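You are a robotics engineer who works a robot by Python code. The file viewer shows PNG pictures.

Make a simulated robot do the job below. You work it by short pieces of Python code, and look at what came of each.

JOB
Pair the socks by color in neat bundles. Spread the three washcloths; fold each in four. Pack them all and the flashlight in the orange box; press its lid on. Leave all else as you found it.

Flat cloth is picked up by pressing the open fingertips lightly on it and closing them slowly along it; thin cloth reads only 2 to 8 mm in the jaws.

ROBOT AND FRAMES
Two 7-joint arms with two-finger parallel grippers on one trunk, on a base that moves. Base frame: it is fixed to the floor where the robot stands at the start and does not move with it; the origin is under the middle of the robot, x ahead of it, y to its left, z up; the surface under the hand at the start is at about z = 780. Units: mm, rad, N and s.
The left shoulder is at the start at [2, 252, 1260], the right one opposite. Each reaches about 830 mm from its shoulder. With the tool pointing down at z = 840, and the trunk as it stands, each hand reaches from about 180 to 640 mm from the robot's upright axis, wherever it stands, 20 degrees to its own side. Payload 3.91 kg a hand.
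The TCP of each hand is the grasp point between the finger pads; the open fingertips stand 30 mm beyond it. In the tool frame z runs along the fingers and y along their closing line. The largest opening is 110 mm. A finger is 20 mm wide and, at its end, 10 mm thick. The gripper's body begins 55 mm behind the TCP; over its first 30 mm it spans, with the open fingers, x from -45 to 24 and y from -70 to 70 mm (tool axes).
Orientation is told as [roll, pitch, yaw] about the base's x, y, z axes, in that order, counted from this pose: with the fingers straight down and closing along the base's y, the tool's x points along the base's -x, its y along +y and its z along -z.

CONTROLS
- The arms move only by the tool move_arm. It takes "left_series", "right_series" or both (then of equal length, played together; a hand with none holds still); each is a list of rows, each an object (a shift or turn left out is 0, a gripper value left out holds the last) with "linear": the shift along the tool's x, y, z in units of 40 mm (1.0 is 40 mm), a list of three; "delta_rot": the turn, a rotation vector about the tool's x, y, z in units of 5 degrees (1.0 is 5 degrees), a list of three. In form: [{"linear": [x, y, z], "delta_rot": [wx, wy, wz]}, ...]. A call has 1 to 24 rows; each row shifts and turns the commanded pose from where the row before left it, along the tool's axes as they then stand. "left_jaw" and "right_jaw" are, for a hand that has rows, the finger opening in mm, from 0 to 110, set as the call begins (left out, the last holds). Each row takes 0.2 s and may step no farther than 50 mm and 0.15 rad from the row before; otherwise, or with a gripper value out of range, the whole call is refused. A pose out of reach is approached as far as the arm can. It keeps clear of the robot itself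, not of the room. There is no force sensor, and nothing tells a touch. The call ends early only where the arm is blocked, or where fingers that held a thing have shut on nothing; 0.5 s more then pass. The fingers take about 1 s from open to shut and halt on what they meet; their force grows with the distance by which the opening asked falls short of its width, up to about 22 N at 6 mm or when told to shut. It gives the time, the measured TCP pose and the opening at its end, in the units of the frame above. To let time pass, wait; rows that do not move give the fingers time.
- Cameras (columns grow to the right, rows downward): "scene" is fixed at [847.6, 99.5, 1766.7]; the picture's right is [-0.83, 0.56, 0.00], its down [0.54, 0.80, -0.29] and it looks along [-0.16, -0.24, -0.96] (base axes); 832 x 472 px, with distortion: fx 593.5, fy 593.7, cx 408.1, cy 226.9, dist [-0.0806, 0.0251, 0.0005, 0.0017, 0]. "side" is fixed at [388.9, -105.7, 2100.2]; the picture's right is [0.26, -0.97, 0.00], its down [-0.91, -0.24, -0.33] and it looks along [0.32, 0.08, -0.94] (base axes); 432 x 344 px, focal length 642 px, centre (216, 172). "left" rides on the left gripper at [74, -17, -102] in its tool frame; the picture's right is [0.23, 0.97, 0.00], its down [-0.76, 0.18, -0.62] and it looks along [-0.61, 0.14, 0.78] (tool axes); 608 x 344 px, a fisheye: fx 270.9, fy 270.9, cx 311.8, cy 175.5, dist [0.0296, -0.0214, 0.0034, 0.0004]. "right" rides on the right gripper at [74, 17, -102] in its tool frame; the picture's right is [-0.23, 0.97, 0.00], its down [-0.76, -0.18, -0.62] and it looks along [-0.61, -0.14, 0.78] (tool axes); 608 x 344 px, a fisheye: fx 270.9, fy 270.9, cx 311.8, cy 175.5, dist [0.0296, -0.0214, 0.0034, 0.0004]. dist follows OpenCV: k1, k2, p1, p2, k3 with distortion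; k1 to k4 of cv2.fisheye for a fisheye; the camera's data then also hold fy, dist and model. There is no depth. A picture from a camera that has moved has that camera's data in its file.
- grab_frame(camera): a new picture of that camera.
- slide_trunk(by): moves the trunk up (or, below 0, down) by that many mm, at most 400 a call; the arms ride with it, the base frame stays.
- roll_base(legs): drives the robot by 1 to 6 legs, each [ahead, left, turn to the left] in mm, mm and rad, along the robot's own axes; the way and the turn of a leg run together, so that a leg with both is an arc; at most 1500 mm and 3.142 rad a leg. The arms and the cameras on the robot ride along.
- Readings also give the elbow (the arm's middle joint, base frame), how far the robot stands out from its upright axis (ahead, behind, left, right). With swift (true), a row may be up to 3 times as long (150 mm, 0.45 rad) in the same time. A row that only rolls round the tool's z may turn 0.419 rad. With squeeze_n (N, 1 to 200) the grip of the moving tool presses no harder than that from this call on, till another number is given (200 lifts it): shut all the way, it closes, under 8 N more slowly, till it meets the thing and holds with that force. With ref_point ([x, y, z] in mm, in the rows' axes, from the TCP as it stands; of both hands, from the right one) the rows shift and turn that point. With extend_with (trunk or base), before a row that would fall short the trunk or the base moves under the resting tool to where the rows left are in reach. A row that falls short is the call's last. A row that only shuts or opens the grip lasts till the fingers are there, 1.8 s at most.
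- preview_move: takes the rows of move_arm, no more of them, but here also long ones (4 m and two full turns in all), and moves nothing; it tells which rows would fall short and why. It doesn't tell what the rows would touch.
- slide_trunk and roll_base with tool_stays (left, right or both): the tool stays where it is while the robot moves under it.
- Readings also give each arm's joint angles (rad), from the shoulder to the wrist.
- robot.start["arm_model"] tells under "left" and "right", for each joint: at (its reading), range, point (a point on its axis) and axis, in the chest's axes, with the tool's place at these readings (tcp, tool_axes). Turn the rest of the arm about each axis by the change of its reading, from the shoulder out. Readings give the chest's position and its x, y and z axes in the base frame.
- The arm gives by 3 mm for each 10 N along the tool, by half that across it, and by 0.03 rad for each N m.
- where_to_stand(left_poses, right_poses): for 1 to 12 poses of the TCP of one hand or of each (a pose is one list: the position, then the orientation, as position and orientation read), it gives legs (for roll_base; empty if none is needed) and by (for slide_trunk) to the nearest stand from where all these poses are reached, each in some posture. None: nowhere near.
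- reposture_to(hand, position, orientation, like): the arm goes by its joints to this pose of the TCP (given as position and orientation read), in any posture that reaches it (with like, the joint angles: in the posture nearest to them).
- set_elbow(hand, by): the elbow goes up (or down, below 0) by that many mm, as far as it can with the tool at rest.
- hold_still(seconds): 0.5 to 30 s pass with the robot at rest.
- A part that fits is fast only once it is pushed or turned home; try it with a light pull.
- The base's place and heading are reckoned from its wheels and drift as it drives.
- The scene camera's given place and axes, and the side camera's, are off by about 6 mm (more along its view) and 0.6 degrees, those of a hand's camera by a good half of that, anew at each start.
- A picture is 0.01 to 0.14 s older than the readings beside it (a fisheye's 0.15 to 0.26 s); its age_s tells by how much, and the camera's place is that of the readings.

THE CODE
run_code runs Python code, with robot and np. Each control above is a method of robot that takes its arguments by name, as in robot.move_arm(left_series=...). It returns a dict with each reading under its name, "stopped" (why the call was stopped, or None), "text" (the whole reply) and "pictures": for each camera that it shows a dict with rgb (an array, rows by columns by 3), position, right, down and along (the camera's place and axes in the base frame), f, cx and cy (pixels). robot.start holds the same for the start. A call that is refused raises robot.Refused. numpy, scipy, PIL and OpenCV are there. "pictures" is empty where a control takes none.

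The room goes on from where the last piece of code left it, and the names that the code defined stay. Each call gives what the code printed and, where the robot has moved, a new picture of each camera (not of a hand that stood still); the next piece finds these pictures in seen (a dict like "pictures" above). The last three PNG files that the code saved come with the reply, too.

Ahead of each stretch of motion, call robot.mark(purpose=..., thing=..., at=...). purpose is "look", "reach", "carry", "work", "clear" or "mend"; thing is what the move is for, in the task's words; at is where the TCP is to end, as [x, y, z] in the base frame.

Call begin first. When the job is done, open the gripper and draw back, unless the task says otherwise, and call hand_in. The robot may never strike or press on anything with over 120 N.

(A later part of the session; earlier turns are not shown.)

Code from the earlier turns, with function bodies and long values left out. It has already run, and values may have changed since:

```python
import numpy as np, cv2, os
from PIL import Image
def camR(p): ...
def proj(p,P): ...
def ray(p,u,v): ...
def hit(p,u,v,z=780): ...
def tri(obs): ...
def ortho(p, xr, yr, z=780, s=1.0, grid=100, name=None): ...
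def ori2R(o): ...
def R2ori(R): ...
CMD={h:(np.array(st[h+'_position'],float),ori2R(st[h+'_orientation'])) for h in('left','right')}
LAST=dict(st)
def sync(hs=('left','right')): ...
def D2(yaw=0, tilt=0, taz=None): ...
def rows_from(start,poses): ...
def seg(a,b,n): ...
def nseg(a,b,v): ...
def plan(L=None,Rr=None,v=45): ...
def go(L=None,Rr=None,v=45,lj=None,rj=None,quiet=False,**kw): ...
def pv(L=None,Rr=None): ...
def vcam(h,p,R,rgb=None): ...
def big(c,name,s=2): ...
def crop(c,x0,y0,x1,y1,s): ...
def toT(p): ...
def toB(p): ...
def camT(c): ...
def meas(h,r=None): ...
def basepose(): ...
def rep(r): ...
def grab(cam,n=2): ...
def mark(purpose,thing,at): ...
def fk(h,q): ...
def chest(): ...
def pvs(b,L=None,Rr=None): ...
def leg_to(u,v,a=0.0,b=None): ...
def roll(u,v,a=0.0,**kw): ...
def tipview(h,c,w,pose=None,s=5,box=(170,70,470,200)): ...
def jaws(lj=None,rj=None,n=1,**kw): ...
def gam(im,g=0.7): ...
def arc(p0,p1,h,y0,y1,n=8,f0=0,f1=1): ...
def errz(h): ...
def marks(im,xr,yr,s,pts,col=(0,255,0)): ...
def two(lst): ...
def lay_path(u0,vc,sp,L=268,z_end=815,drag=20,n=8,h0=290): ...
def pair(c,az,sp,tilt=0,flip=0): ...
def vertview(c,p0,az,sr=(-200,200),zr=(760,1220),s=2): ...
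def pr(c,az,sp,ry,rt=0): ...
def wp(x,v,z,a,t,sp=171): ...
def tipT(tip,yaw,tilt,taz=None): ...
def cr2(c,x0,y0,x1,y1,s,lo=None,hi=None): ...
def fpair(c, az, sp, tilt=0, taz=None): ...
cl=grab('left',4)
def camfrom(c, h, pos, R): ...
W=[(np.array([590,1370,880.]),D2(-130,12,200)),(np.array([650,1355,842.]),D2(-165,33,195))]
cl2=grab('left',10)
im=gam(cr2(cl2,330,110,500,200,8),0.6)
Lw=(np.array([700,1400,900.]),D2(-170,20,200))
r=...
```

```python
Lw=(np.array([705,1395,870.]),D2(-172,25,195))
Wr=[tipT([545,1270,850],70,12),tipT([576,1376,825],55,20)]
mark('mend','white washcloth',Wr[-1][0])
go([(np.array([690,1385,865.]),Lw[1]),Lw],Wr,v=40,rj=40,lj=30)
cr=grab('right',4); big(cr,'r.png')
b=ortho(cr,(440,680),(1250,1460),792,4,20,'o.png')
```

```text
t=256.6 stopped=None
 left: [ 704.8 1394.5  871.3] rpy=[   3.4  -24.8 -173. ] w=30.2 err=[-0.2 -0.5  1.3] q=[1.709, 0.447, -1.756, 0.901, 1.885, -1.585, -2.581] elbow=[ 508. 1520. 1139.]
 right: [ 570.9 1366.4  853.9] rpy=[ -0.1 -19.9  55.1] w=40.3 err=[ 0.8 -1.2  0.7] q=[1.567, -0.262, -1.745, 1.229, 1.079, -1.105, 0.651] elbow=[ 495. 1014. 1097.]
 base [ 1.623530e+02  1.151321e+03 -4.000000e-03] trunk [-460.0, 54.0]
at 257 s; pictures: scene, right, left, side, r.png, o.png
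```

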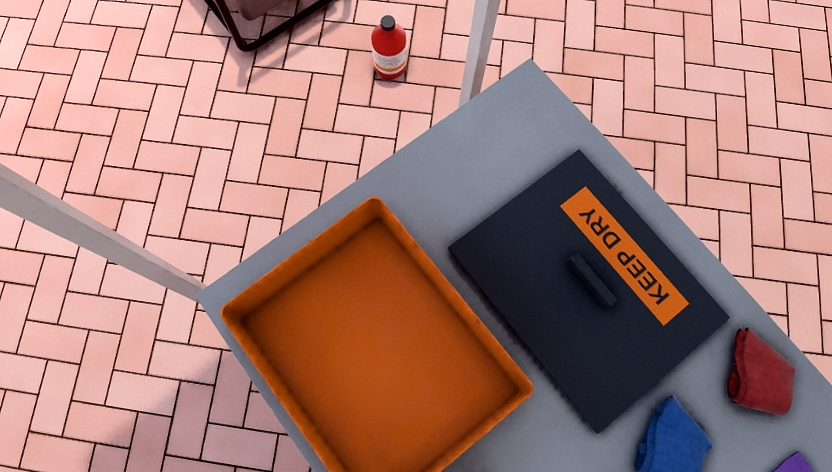

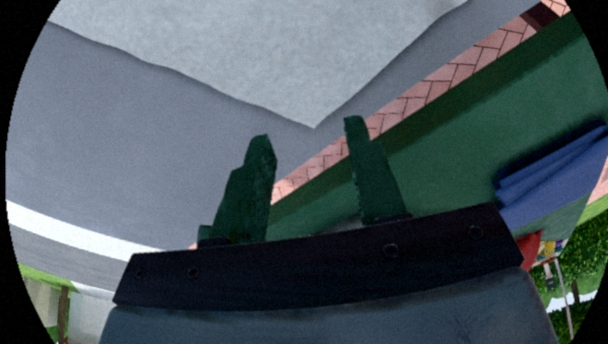

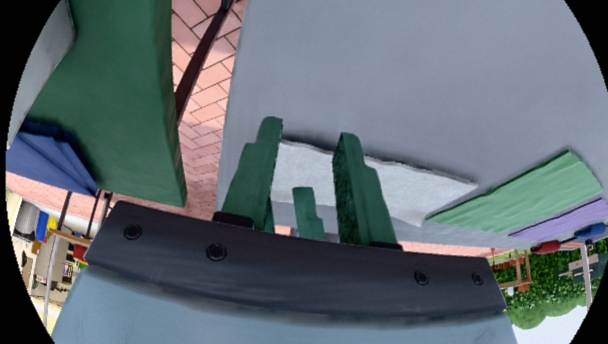

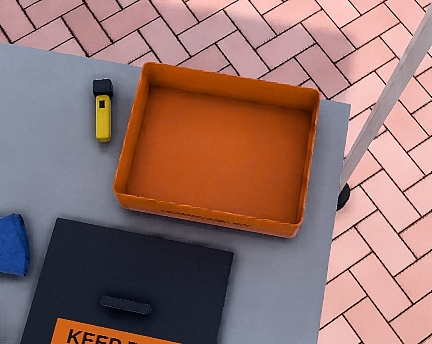

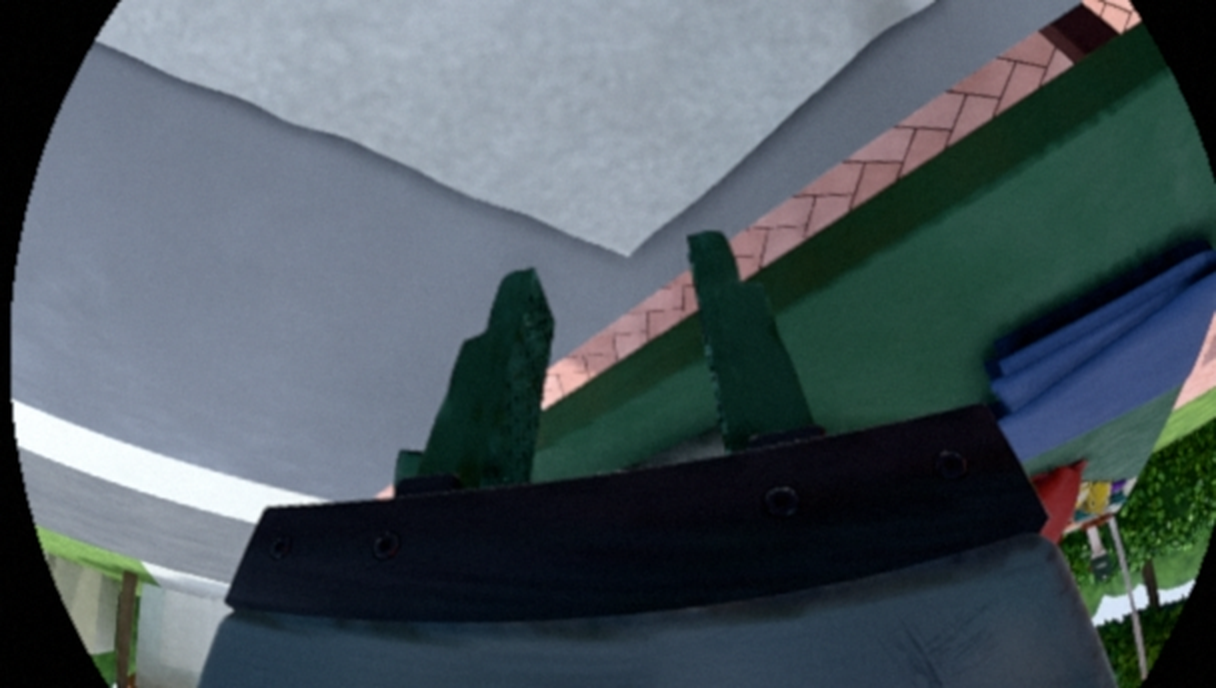

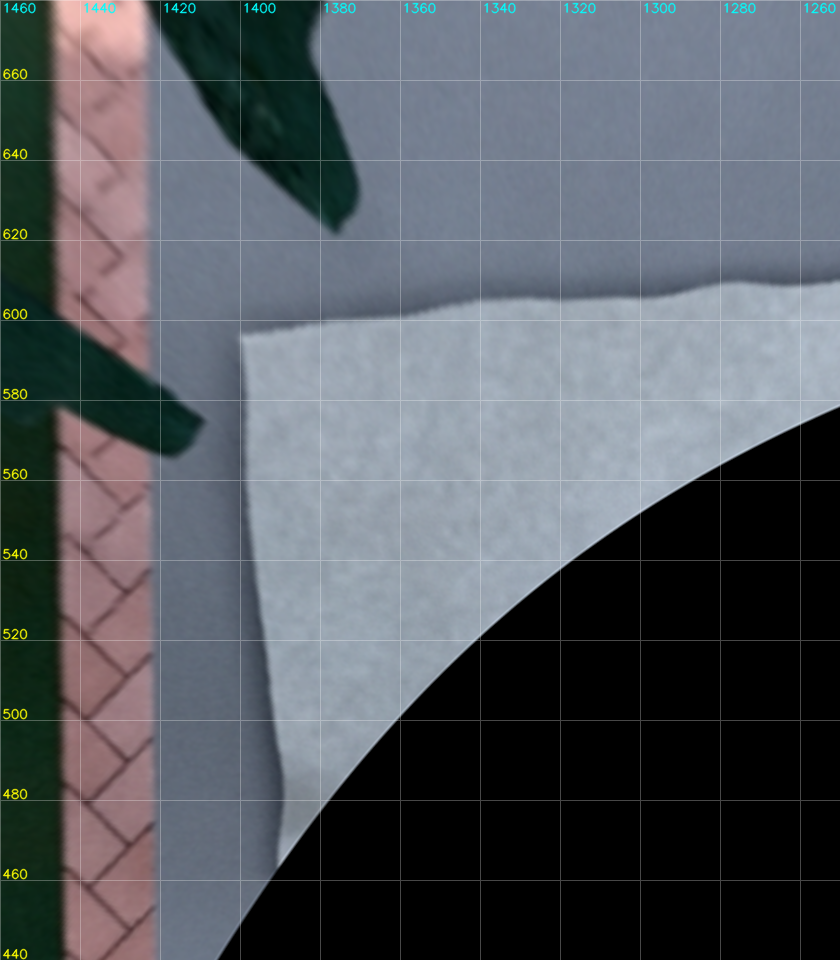

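```python
TP=np.array([575.8,1380.5,782.5])
go(None,[tipT(TP+[0,0,16],55,20),tipT(TP,55,20)],v=[30,10])
cl=grab('left',3); Image.fromarray(gam(cr2(cl,240,100,400,230,7),0.7)[::-1,::-1].copy()).save('l.png')
```

```text
t=257.7 stopped=None
 left: [ 704.6 1394.7  871.6] rpy=[   3.4  -24.8 -173. ] w=30.2 err=[-0.4 -0.3  1.6] q=[1.709, 0.447, -1.756, 0.901, 1.885, -1.587, -2.581] elbow=[ 508. 1520. 1139.]
 right: [ 570.9 1372.2  813.1] rpy=[  0.  -20.   55.1] w=40.3 err=[1.  0.1 2.4] q=[1.485, -0.3, -1.78, 1.11, 1.04, -1.037, 0.606] elbow=[ 481. 1026. 1074.]
 base [ 1.623590e+02  1.151421e+03 -4.000000e-03] trunk [-460.0, 54.0]
at 258 s; pictures: scene, right, side, l.png
```

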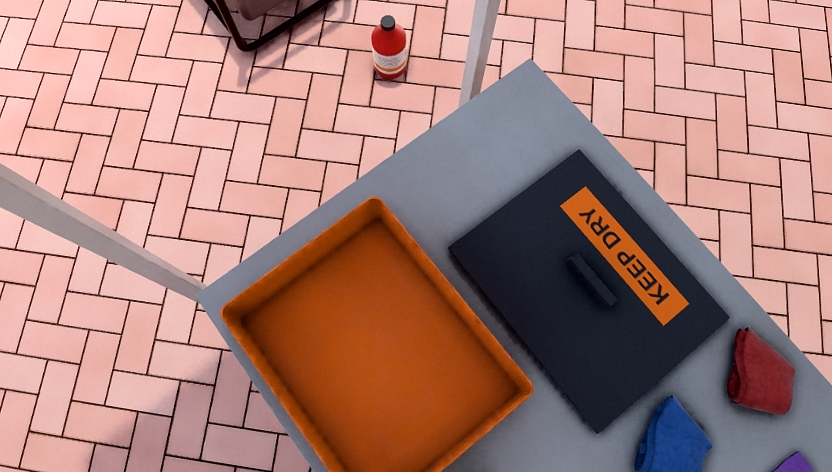

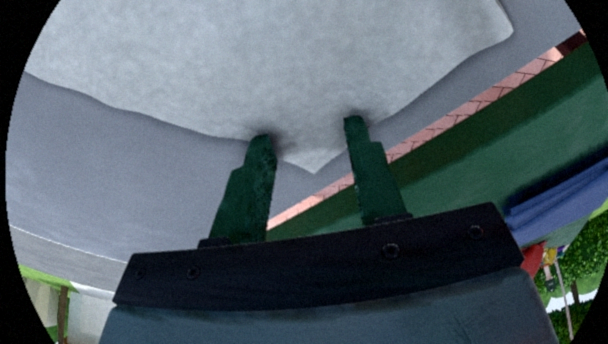

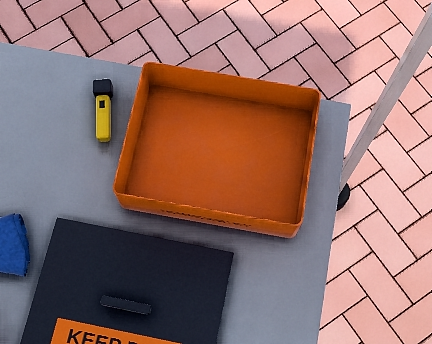

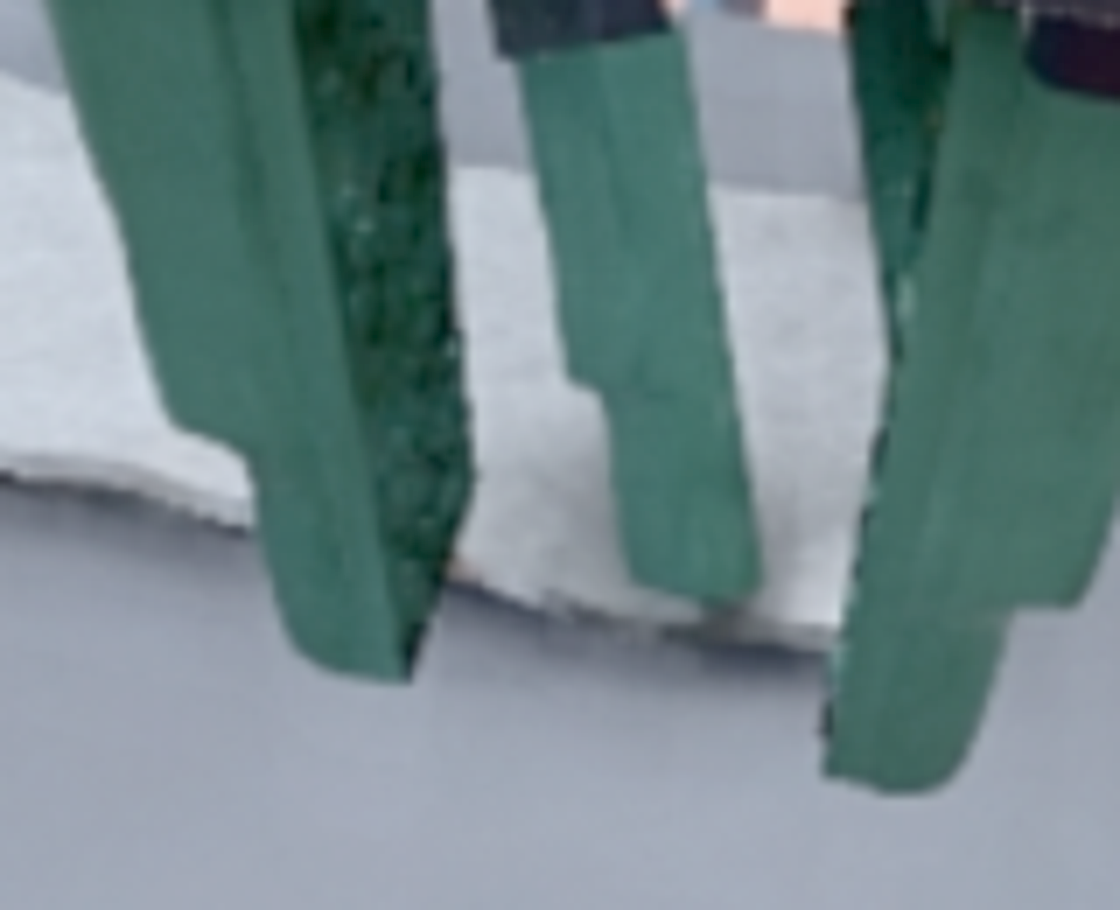

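```python
jaws(None,0)
if LAST['right_gripper_width' if 'right_gripper_width' in LAST else [k for k in LAST if k.startswith('right') and ('open' in k or 'width' in k or 'jaw' in k)][0]]>2.5:
    go(None,[tipT(TP+[-5,-6,25],55,20),tipT(TP+[-25,-25,55],55,20),tipT(TP+[-50,-48,68],55,18)],v=22)
cl=grab('left',4); cr=grab('right',3); Image.fromarray(gam(cr2(cl,200,90,440,250,6),0.7)[::-1,::-1].copy()).save('l.png'); big(cr,'r.png')
```

```text
t=258.8 stopped=None
 left: [ 704.5 1394.8  871.6] rpy=[   3.4  -24.8 -173. ] w=30.2 err=[-0.5 -0.2  1.6] q=[1.709, 0.447, -1.756, 0.902, 1.885, -1.587, -2.581] elbow=[ 508. 1520. 1139.]
 right: [ 570.4 1372.8  813.2] rpy=[ -0.2 -20.3  54.9] w=7.9 err=[0.5 0.7 2.5] q=[1.484, -0.3, -1.78, 1.114, 1.03, -1.037, 0.616] elbow=[ 481. 1026. 1073.]
 base [ 1.623590e+02  1.151421e+03 -4.000000e-03] trunk [-460.0, 54.0]
t=260.6 stopped=None
 left: [ 704.8 1395.2  871.4] rpy=[   3.4  -24.8 -173. ] w=30.2 err=[-0.2  0.2  1.4] q=[1.71, 0.449, -1.756, 0.904, 1.885, -1.587, -2.58] elbow=[ 508. 1522. 1139.]
 right: [ 521.9 1323.8  879.2] rpy=[ -0.1 -18.2  55.1] w=7.9 err=[ 1.4 -1.1  0.2] q=[1.609, -0.127, -1.737, 1.58, 1.038, -1.232, 0.841] elbow=[ 512.  971. 1105.]
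 base [ 1.623590e+02  1.151421e+03 -4.000000e-03] trunk [-460.0, 54.0]
at 261 s; pictures: scene, right, side, l.png, r.png
```

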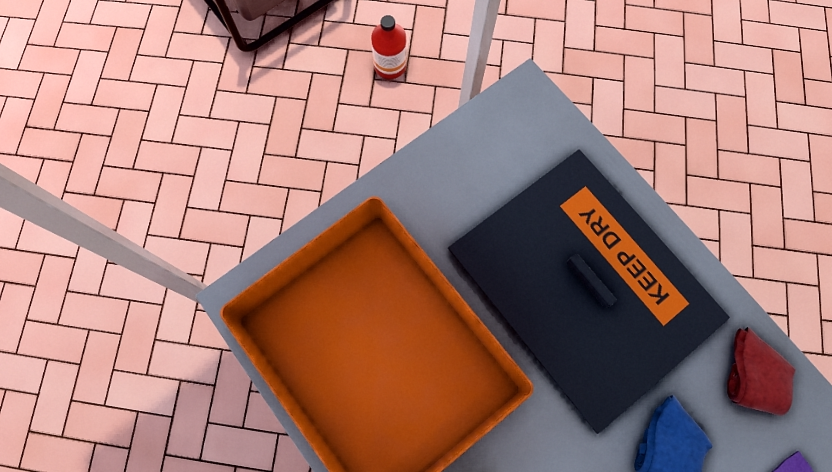

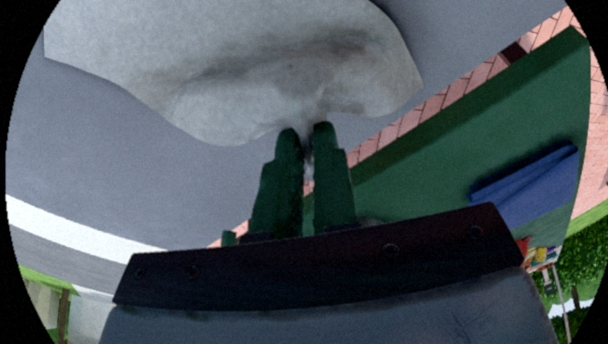

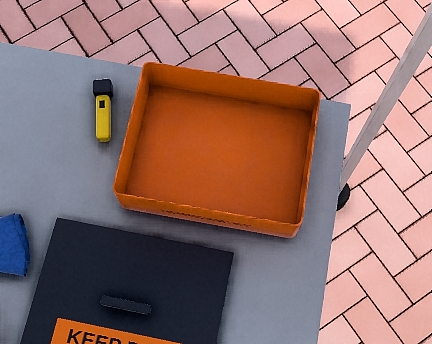

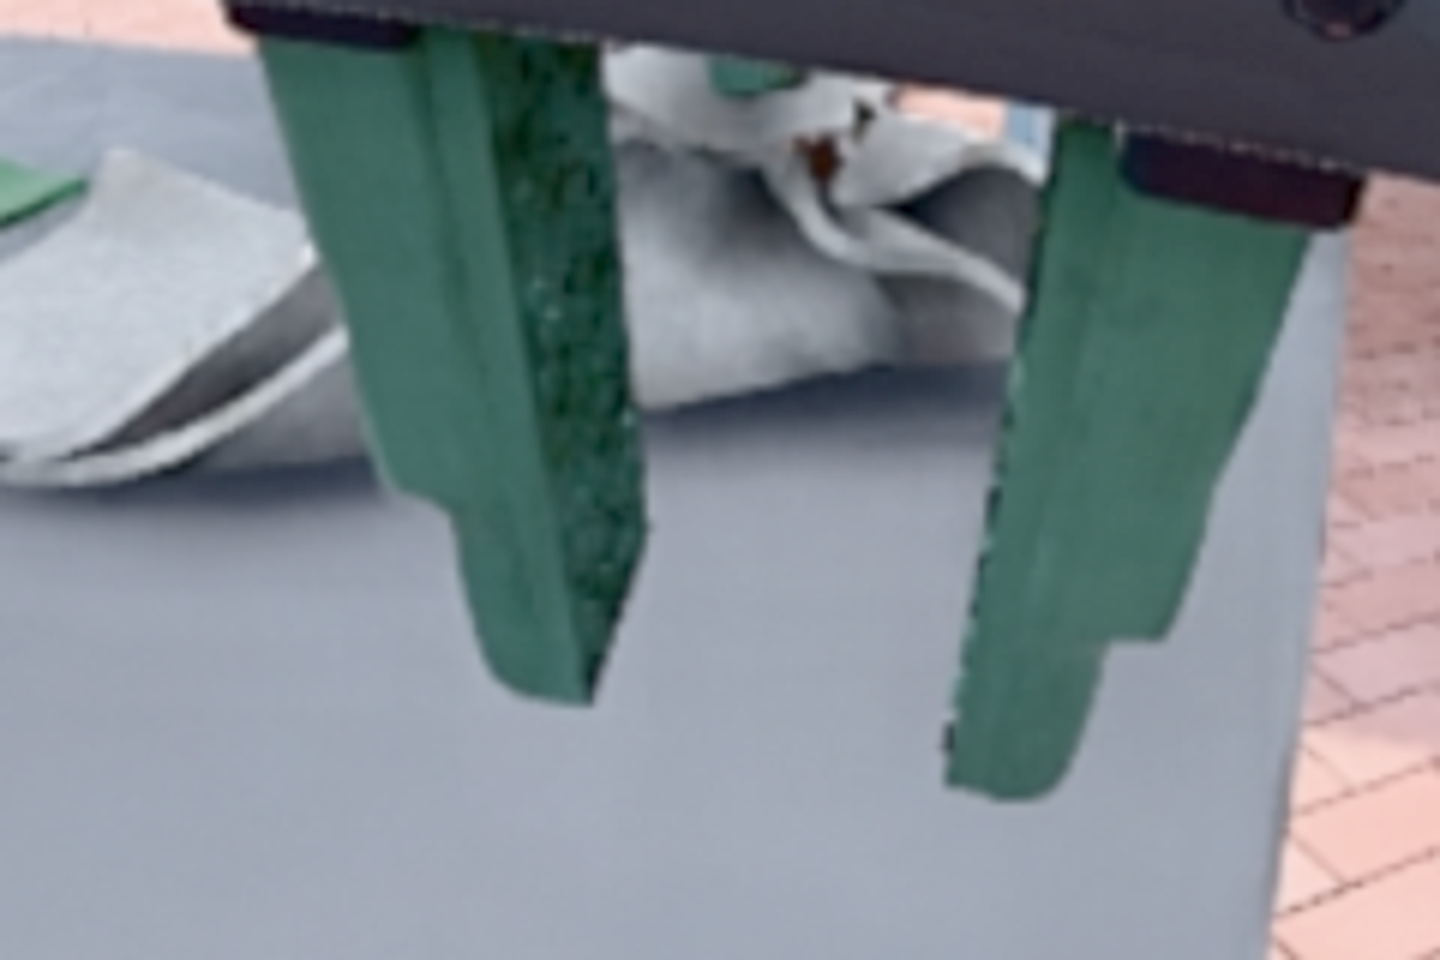

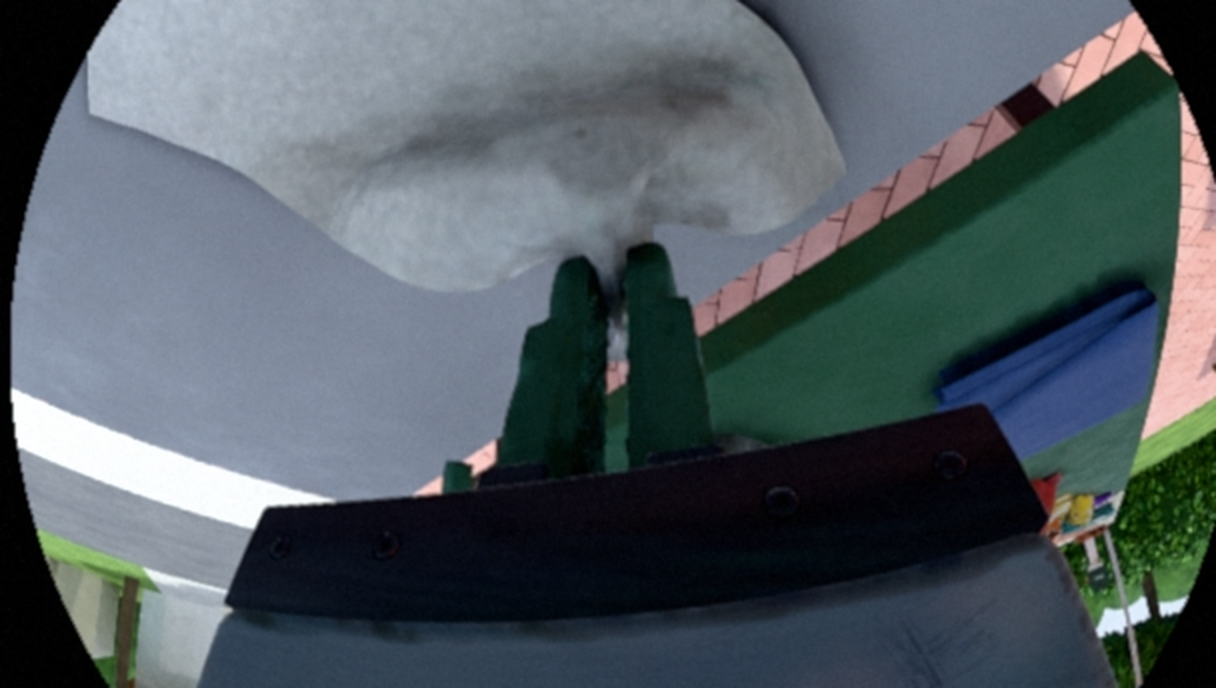

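```python
jaws(100,None)
cl=grab('left',8); Image.fromarray(gam(cr2(cl,215,140,445,250,7),0.8)[::-1,::-1].copy()).save('l.png')
```

```text
t=261.6 stopped=None
 left: [ 704.8 1395.   871.6] rpy=[   3.4  -24.8 -173. ] w=100.3 err=[-0.2  0.   1.6] q=[1.71, 0.449, -1.756, 0.904, 1.885, -1.587, -2.58] elbow=[ 508. 1522. 1139.]
 right: [ 521.8 1323.8  879.3] rpy=[ -0.1 -18.2  55.1] w=7.9 err=[ 1.3 -1.1  0.3] q=[1.609, -0.127, -1.737, 1.58, 1.038, -1.232, 0.841] elbow=[ 512.  971. 1105.]
 base [ 1.623590e+02  1.151421e+03 -4.000000e-03] trunk [-460.0, 54.0]
at 262 s; pictures: scene, left, side, l.png
```

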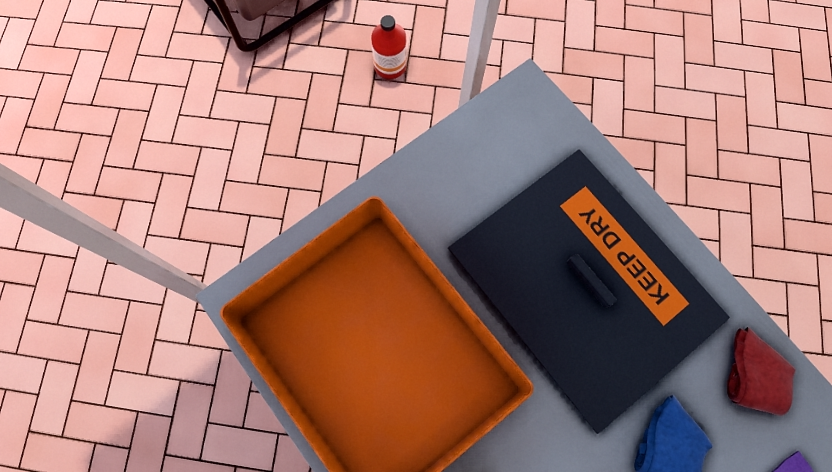

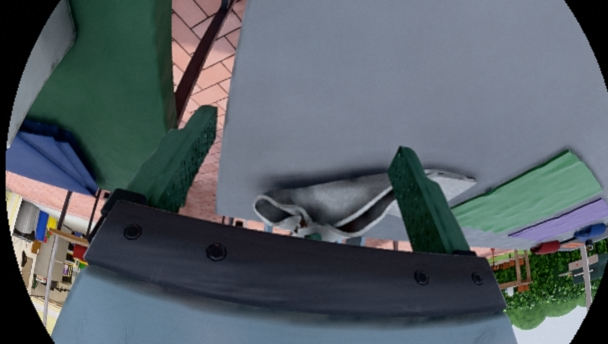

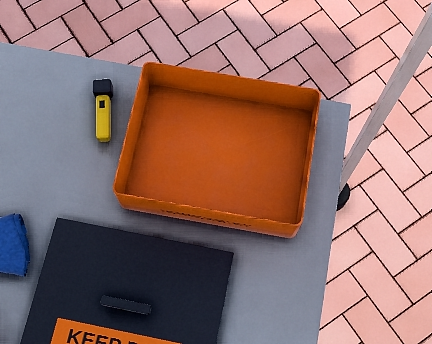

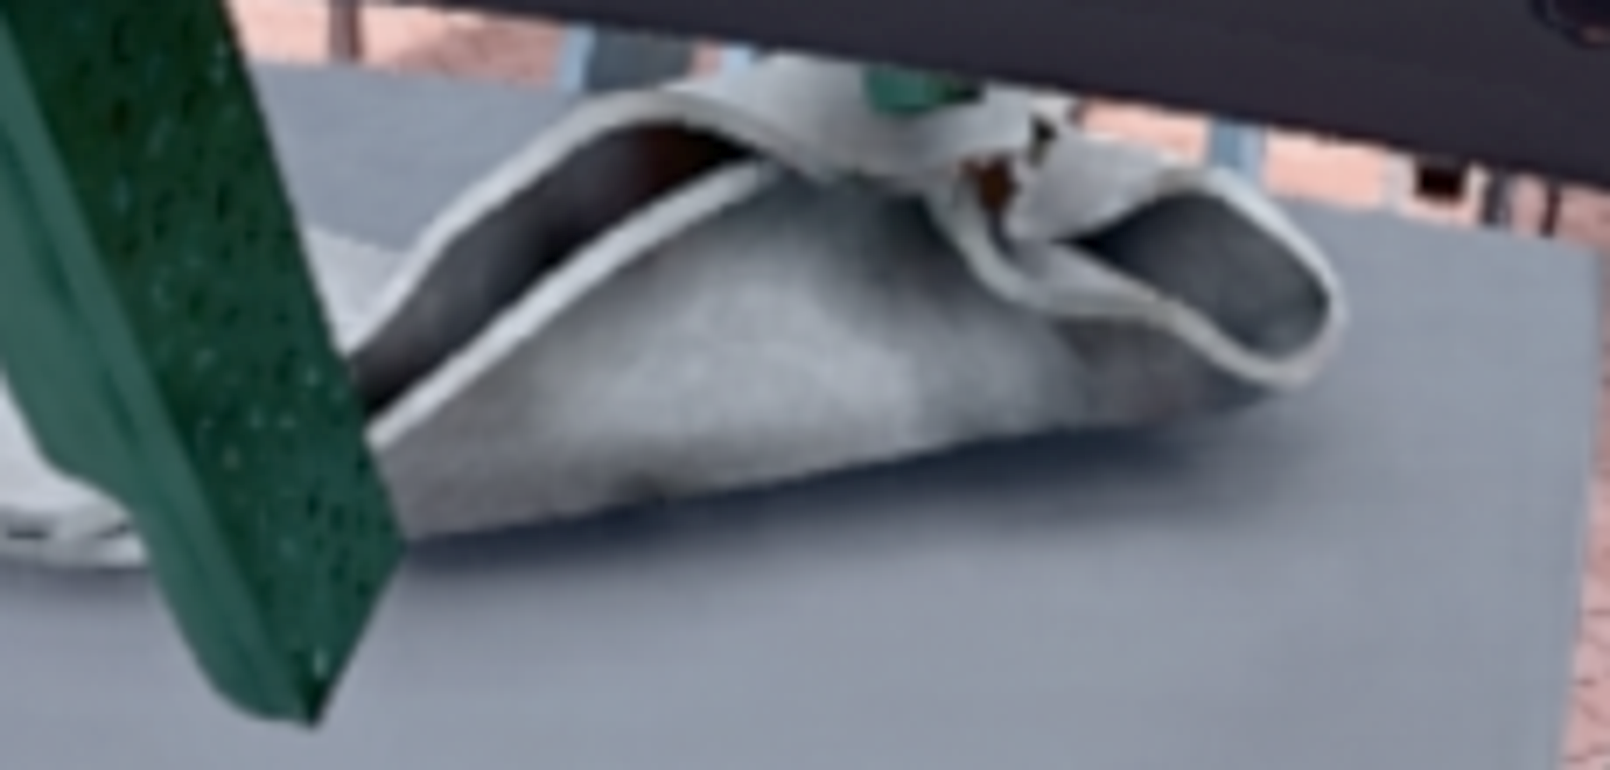

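```python
go(None,[tipT(TP+[-22,-22,55],55,22),tipT(TP+[2,-2,36],55,30)],v=22)
cl=grab('left',8); Image.fromarray(gam(cr2(cl,230,130,400,230,9),0.8)[::-1,::-1].copy()).save('l.png')
cr=grab('right',4); big(cr,'r.png')
```

```text
t=262.9 stopped=None
 left: [ 704.8 1394.9  871.7] rpy=[   3.4  -24.7 -173. ] w=100.3 err=[-0.2 -0.1  1.7] q=[1.709, 0.447, -1.756, 0.902, 1.885, -1.587, -2.581] elbow=[ 508. 1521. 1139.]
 right: [ 570.1 1365.7  845.4] rpy=[ -0.2 -29.9  55.2] w=7.7 err=[ 0.9 -0.5  0.9] q=[1.525, -0.18, -1.775, 1.358, 0.857, -0.977, 0.796] elbow=[ 498.  988. 1081.]
 base [ 1.623590e+02  1.151421e+03 -4.000000e-03] trunk [-460.0, 54.0]
at 263 s; pictures: scene, right, side, l.png, r.png
```

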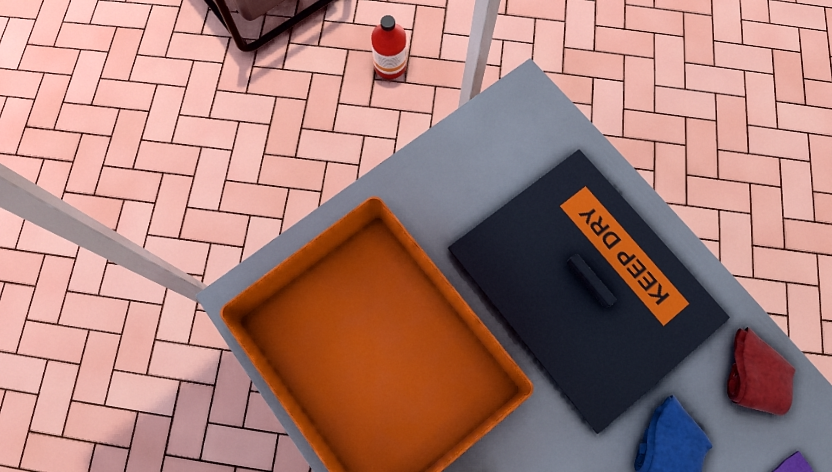

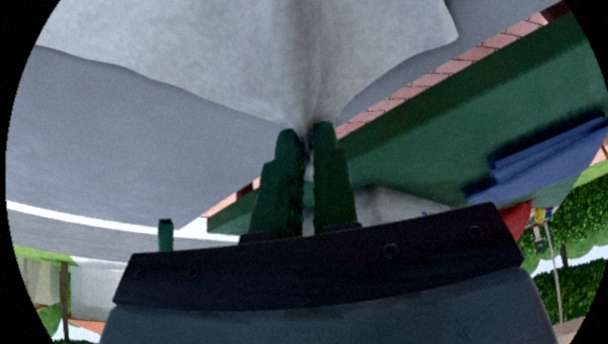

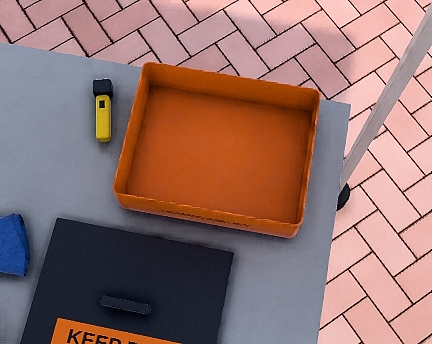

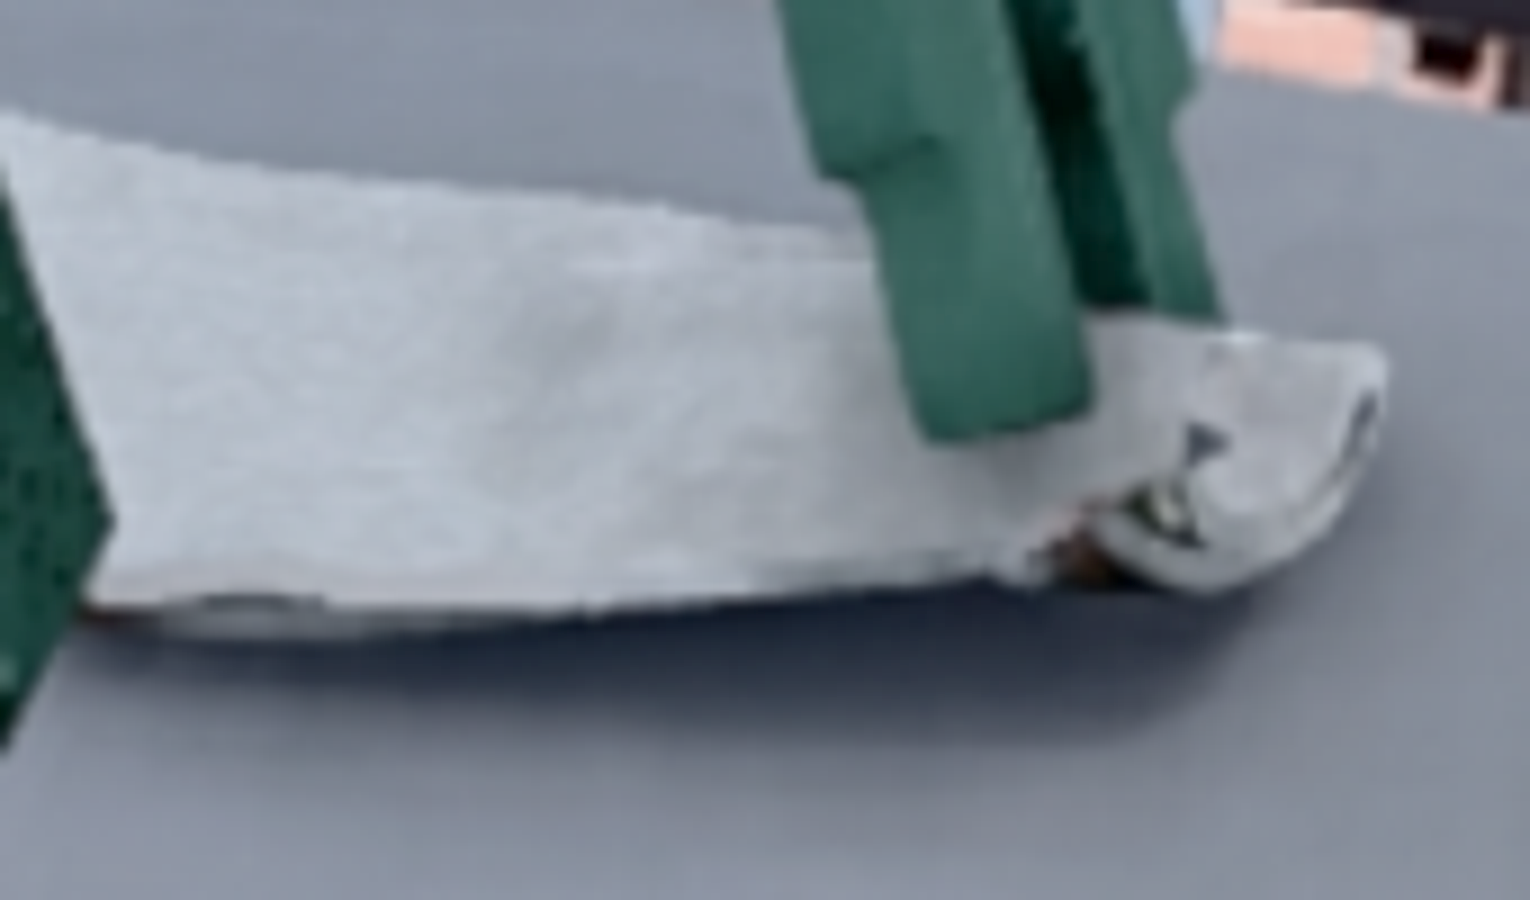

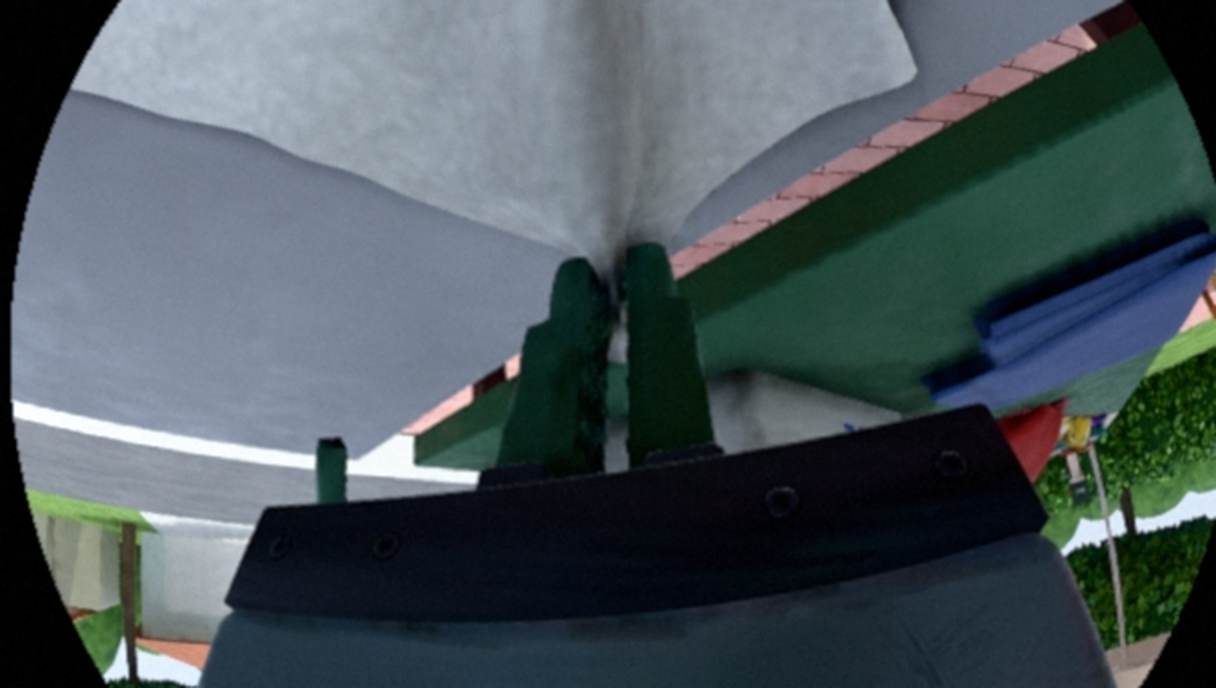

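```python
go(None,[tipT(TP+[4,4,16],55,23),tipT(TP+[3,4,3],55,20)],v=16,quiet=True)
mark('clear','white washcloth',[520,1260,880])
go(None,[tipT(TP+[3,4,3],55,20)]*3+[tipT(TP+[3,4,8],55,20),tipT(TP+[-6,-10,45],55,18),tipT(TP+[-30,-60,75],55,10)],v=35,rj=44)
cl=grab('left',8); Image.fromarray(gam(cr2(cl,230,110,400,210,9),0.7)[::-1,::-1].copy()).save('l.png')
cr=grab('right',4); b=ortho(cr,(420,680),(1100,1460),789,3,20,'o.png')
```

```text
t=266.5 stopped=None
 left: [ 704.7 1395.   871.5] rpy=[   3.4  -24.8 -172.9] w=100.3 err=[-0.3  0.   1.5] q=[1.71, 0.449, -1.756, 0.906, 1.885, -1.587, -2.578] elbow=[ 509. 1521. 1139.]
 right: [ 544.4 1315.4  887.8] rpy=[ -0.1 -10.2  55.1] w=43.7 err=[ 1.6 -0.8  0.8] q=[1.658, -0.162, -1.712, 1.44, 1.227, -1.304, 0.695] elbow=[ 514.  983. 1121.]
 base [ 1.623590e+02  1.151421e+03 -4.000000e-03] trunk [-460.0, 54.0]
at 267 s; pictures: scene, right, side, l.png, o.png
```

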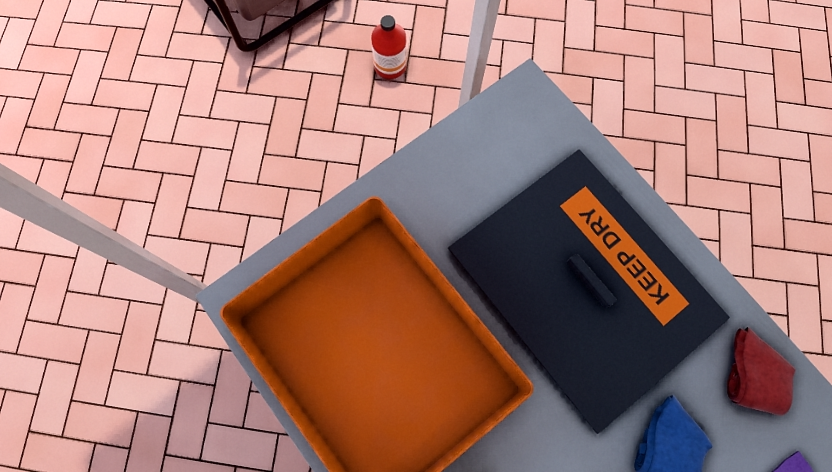

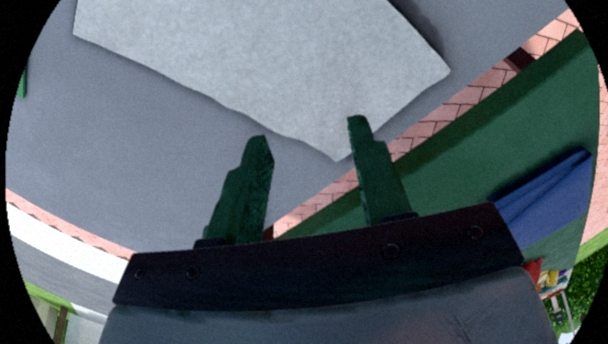

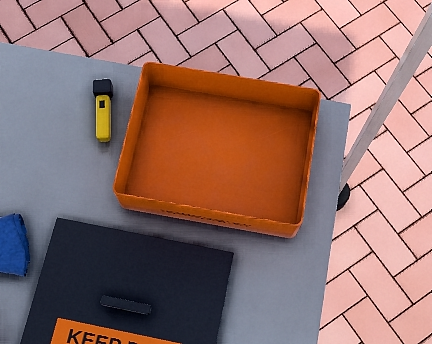

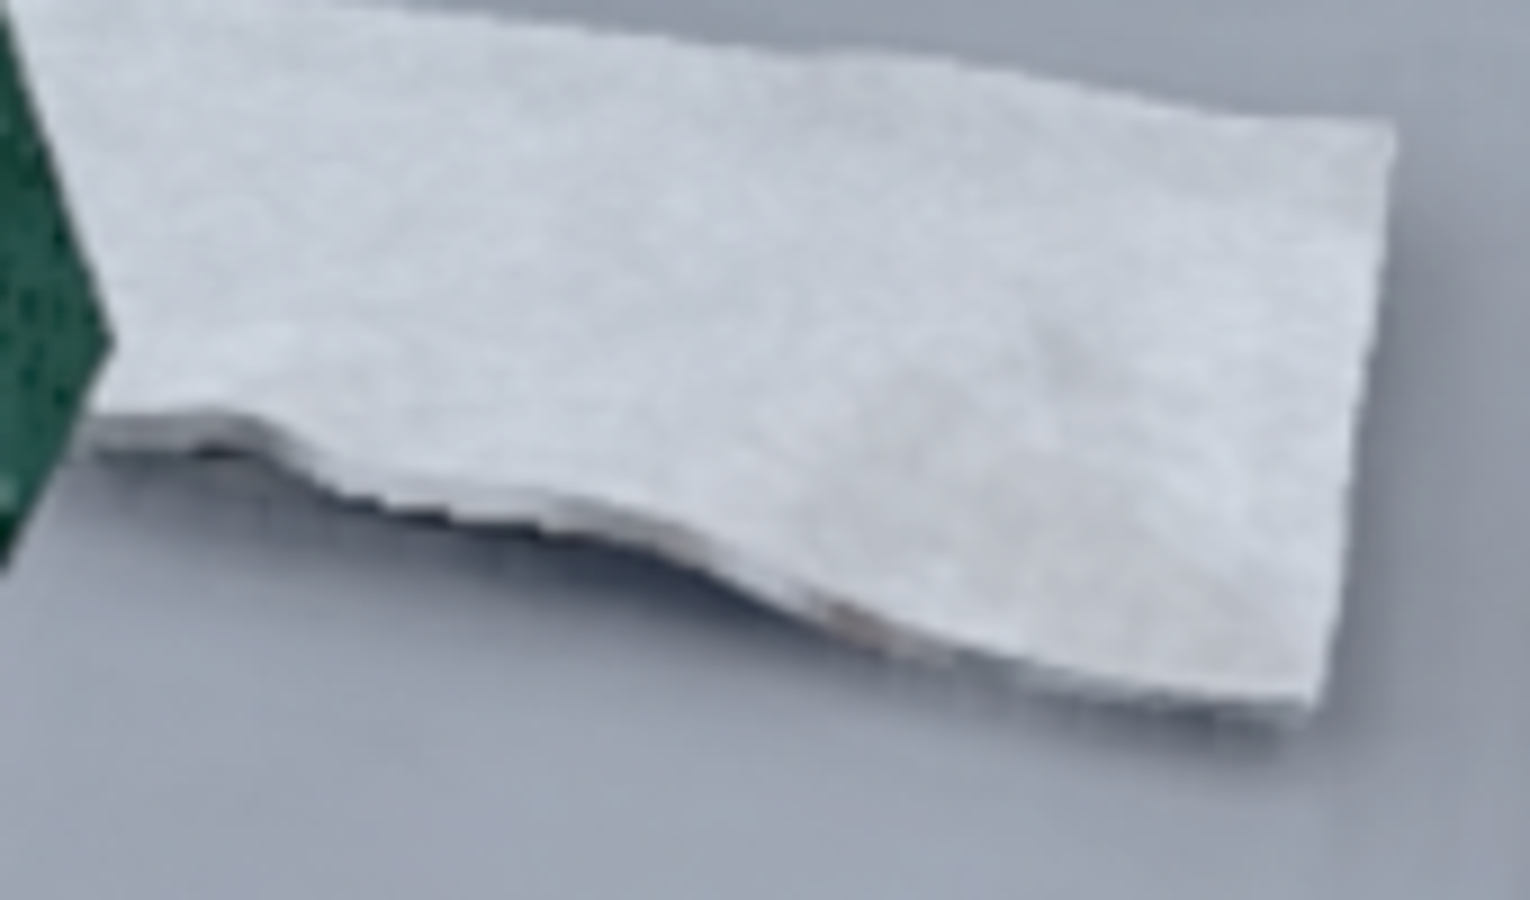

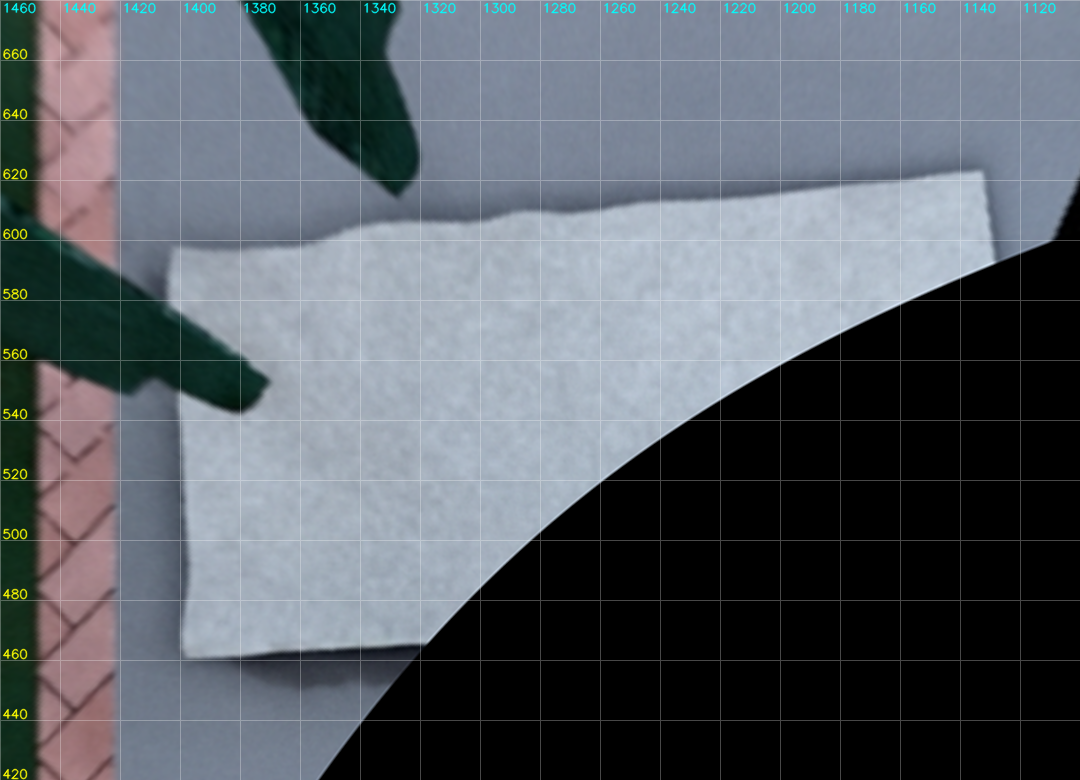

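```python
YW=5-180
Lw=[(np.array([650,1350,880.]),D2(YW,12,195)),(np.array([550,1267,872.]),D2(YW))]
Rw=[(np.array([520,1170,900.]),D2(72)),(np.array([545,1036,900.]),D2(88))]
r=pv(Lw+[(np.array([550,1267,812.]),D2(YW)),(np.array([545,1255,950.]),D2(YW)),(np.array([540,1120,826.]),D2(-180,20,90))],Rw+[Rw[-1]]*3)
mark('reach','white washcloth',Lw[-1][0])
go(Lw,Rw,v=45,lj=60,rj=50)
cl=grab('left',4); a=ortho(cl,(420,680),(1090,1450),790,3,20,'o.png')
```

```text
left hand would fall short: row 5 (row 5: the arm would meet the other arm; short by 53.0 mm and 0.105 rad; the last pose is in reach with the trunk moved by 50.0 mm; with extend_with the robot looks for a place from which the rows are in reach)
t=268.6 stopped=None
 left: [ 549.9 1266.7  873.4] rpy=[  -0.2    0.  -174.9] w=60.5 err=[-0.1 -0.3  1.4] q=[1.798, 0.55, -1.899, 1.988, 1.326, -1.264, -1.56] elbow=[ 498. 1553. 1164.]
 right: [ 545.3 1035.4  901. ] rpy=[-0.3 -0.1 88.2] w=49.9 err=[ 0.3 -0.6  1. ] q=[1.794, 0.583, -1.813, 2.042, 1.344, -1.346, -0.045] elbow=[ 492.  740. 1166.]
 base [ 1.623530e+02  1.151321e+03 -4.000000e-03] trunk [-460.0, 54.0]
at 269 s; pictures: scene, right, left, side, o.png
```

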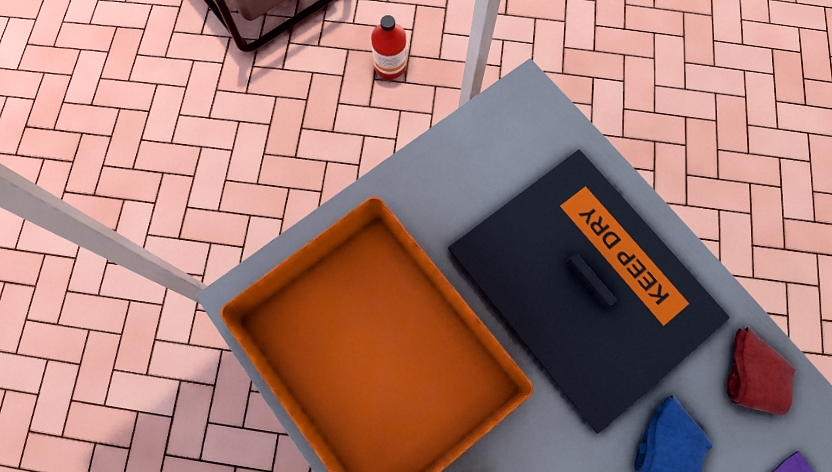

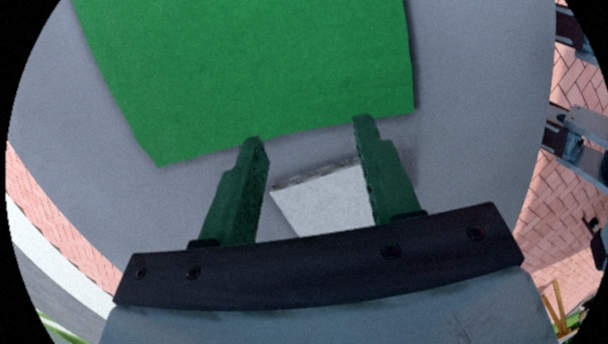

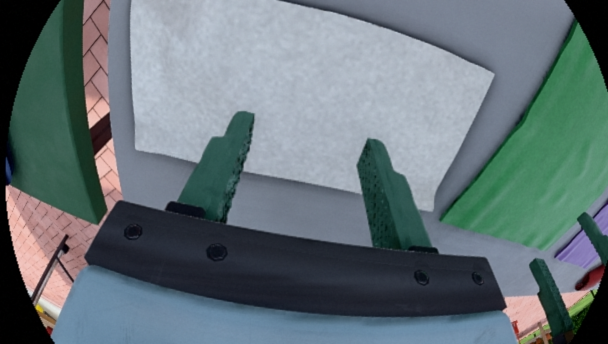

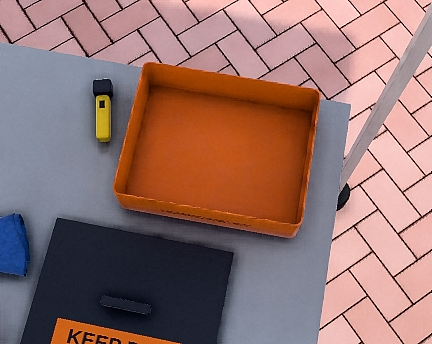

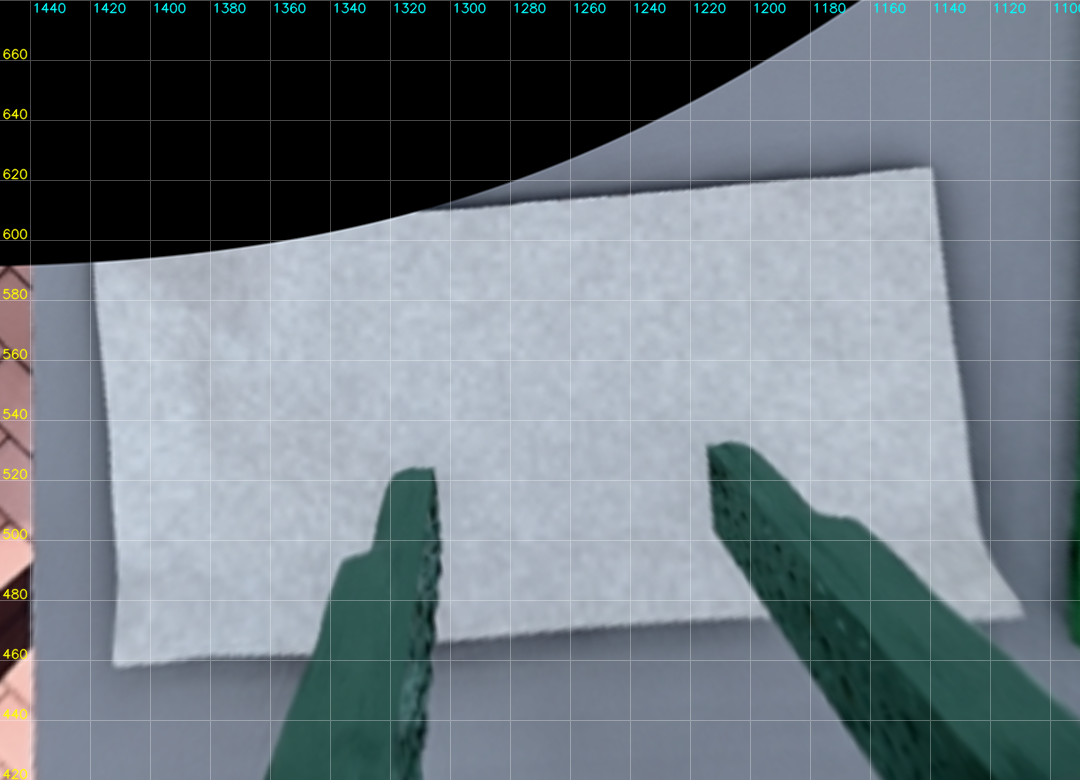

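```python
P2=np.array([546.5,1270,813.5])
mark('reach','white washcloth',P2)
go([(P2+[0,0,16],D2(YW)),(P2,None)],None,v=[35,14])
print(errz('left'))
```

```text
t=269.8 stopped=None
 left: [ 546.8 1269.5  817.2] rpy=[-1.000e-01  0.000e+00 -1.751e+02] w=60.5 err=[ 0.3 -0.5  3.7] q=[1.703, 0.522, -1.962, 1.904, 1.227, -1.18, -1.567] elbow=[ 496. 1546. 1134.]
 right: [ 545.1 1035.8  901.1] rpy=[-0.4  0.1 88.1] w=49.9 err=[ 0.1 -0.2  1.1] q=[1.792, 0.581, -1.813, 2.04, 1.344, -1.346, -0.042] elbow=[ 492.  741. 1166.]
 base [ 1.623590e+02  1.151421e+03 -4.000000e-03] trunk [-460.0, 54.0]
3.699999999999932
at 270 s; pictures: scene, left, side
```

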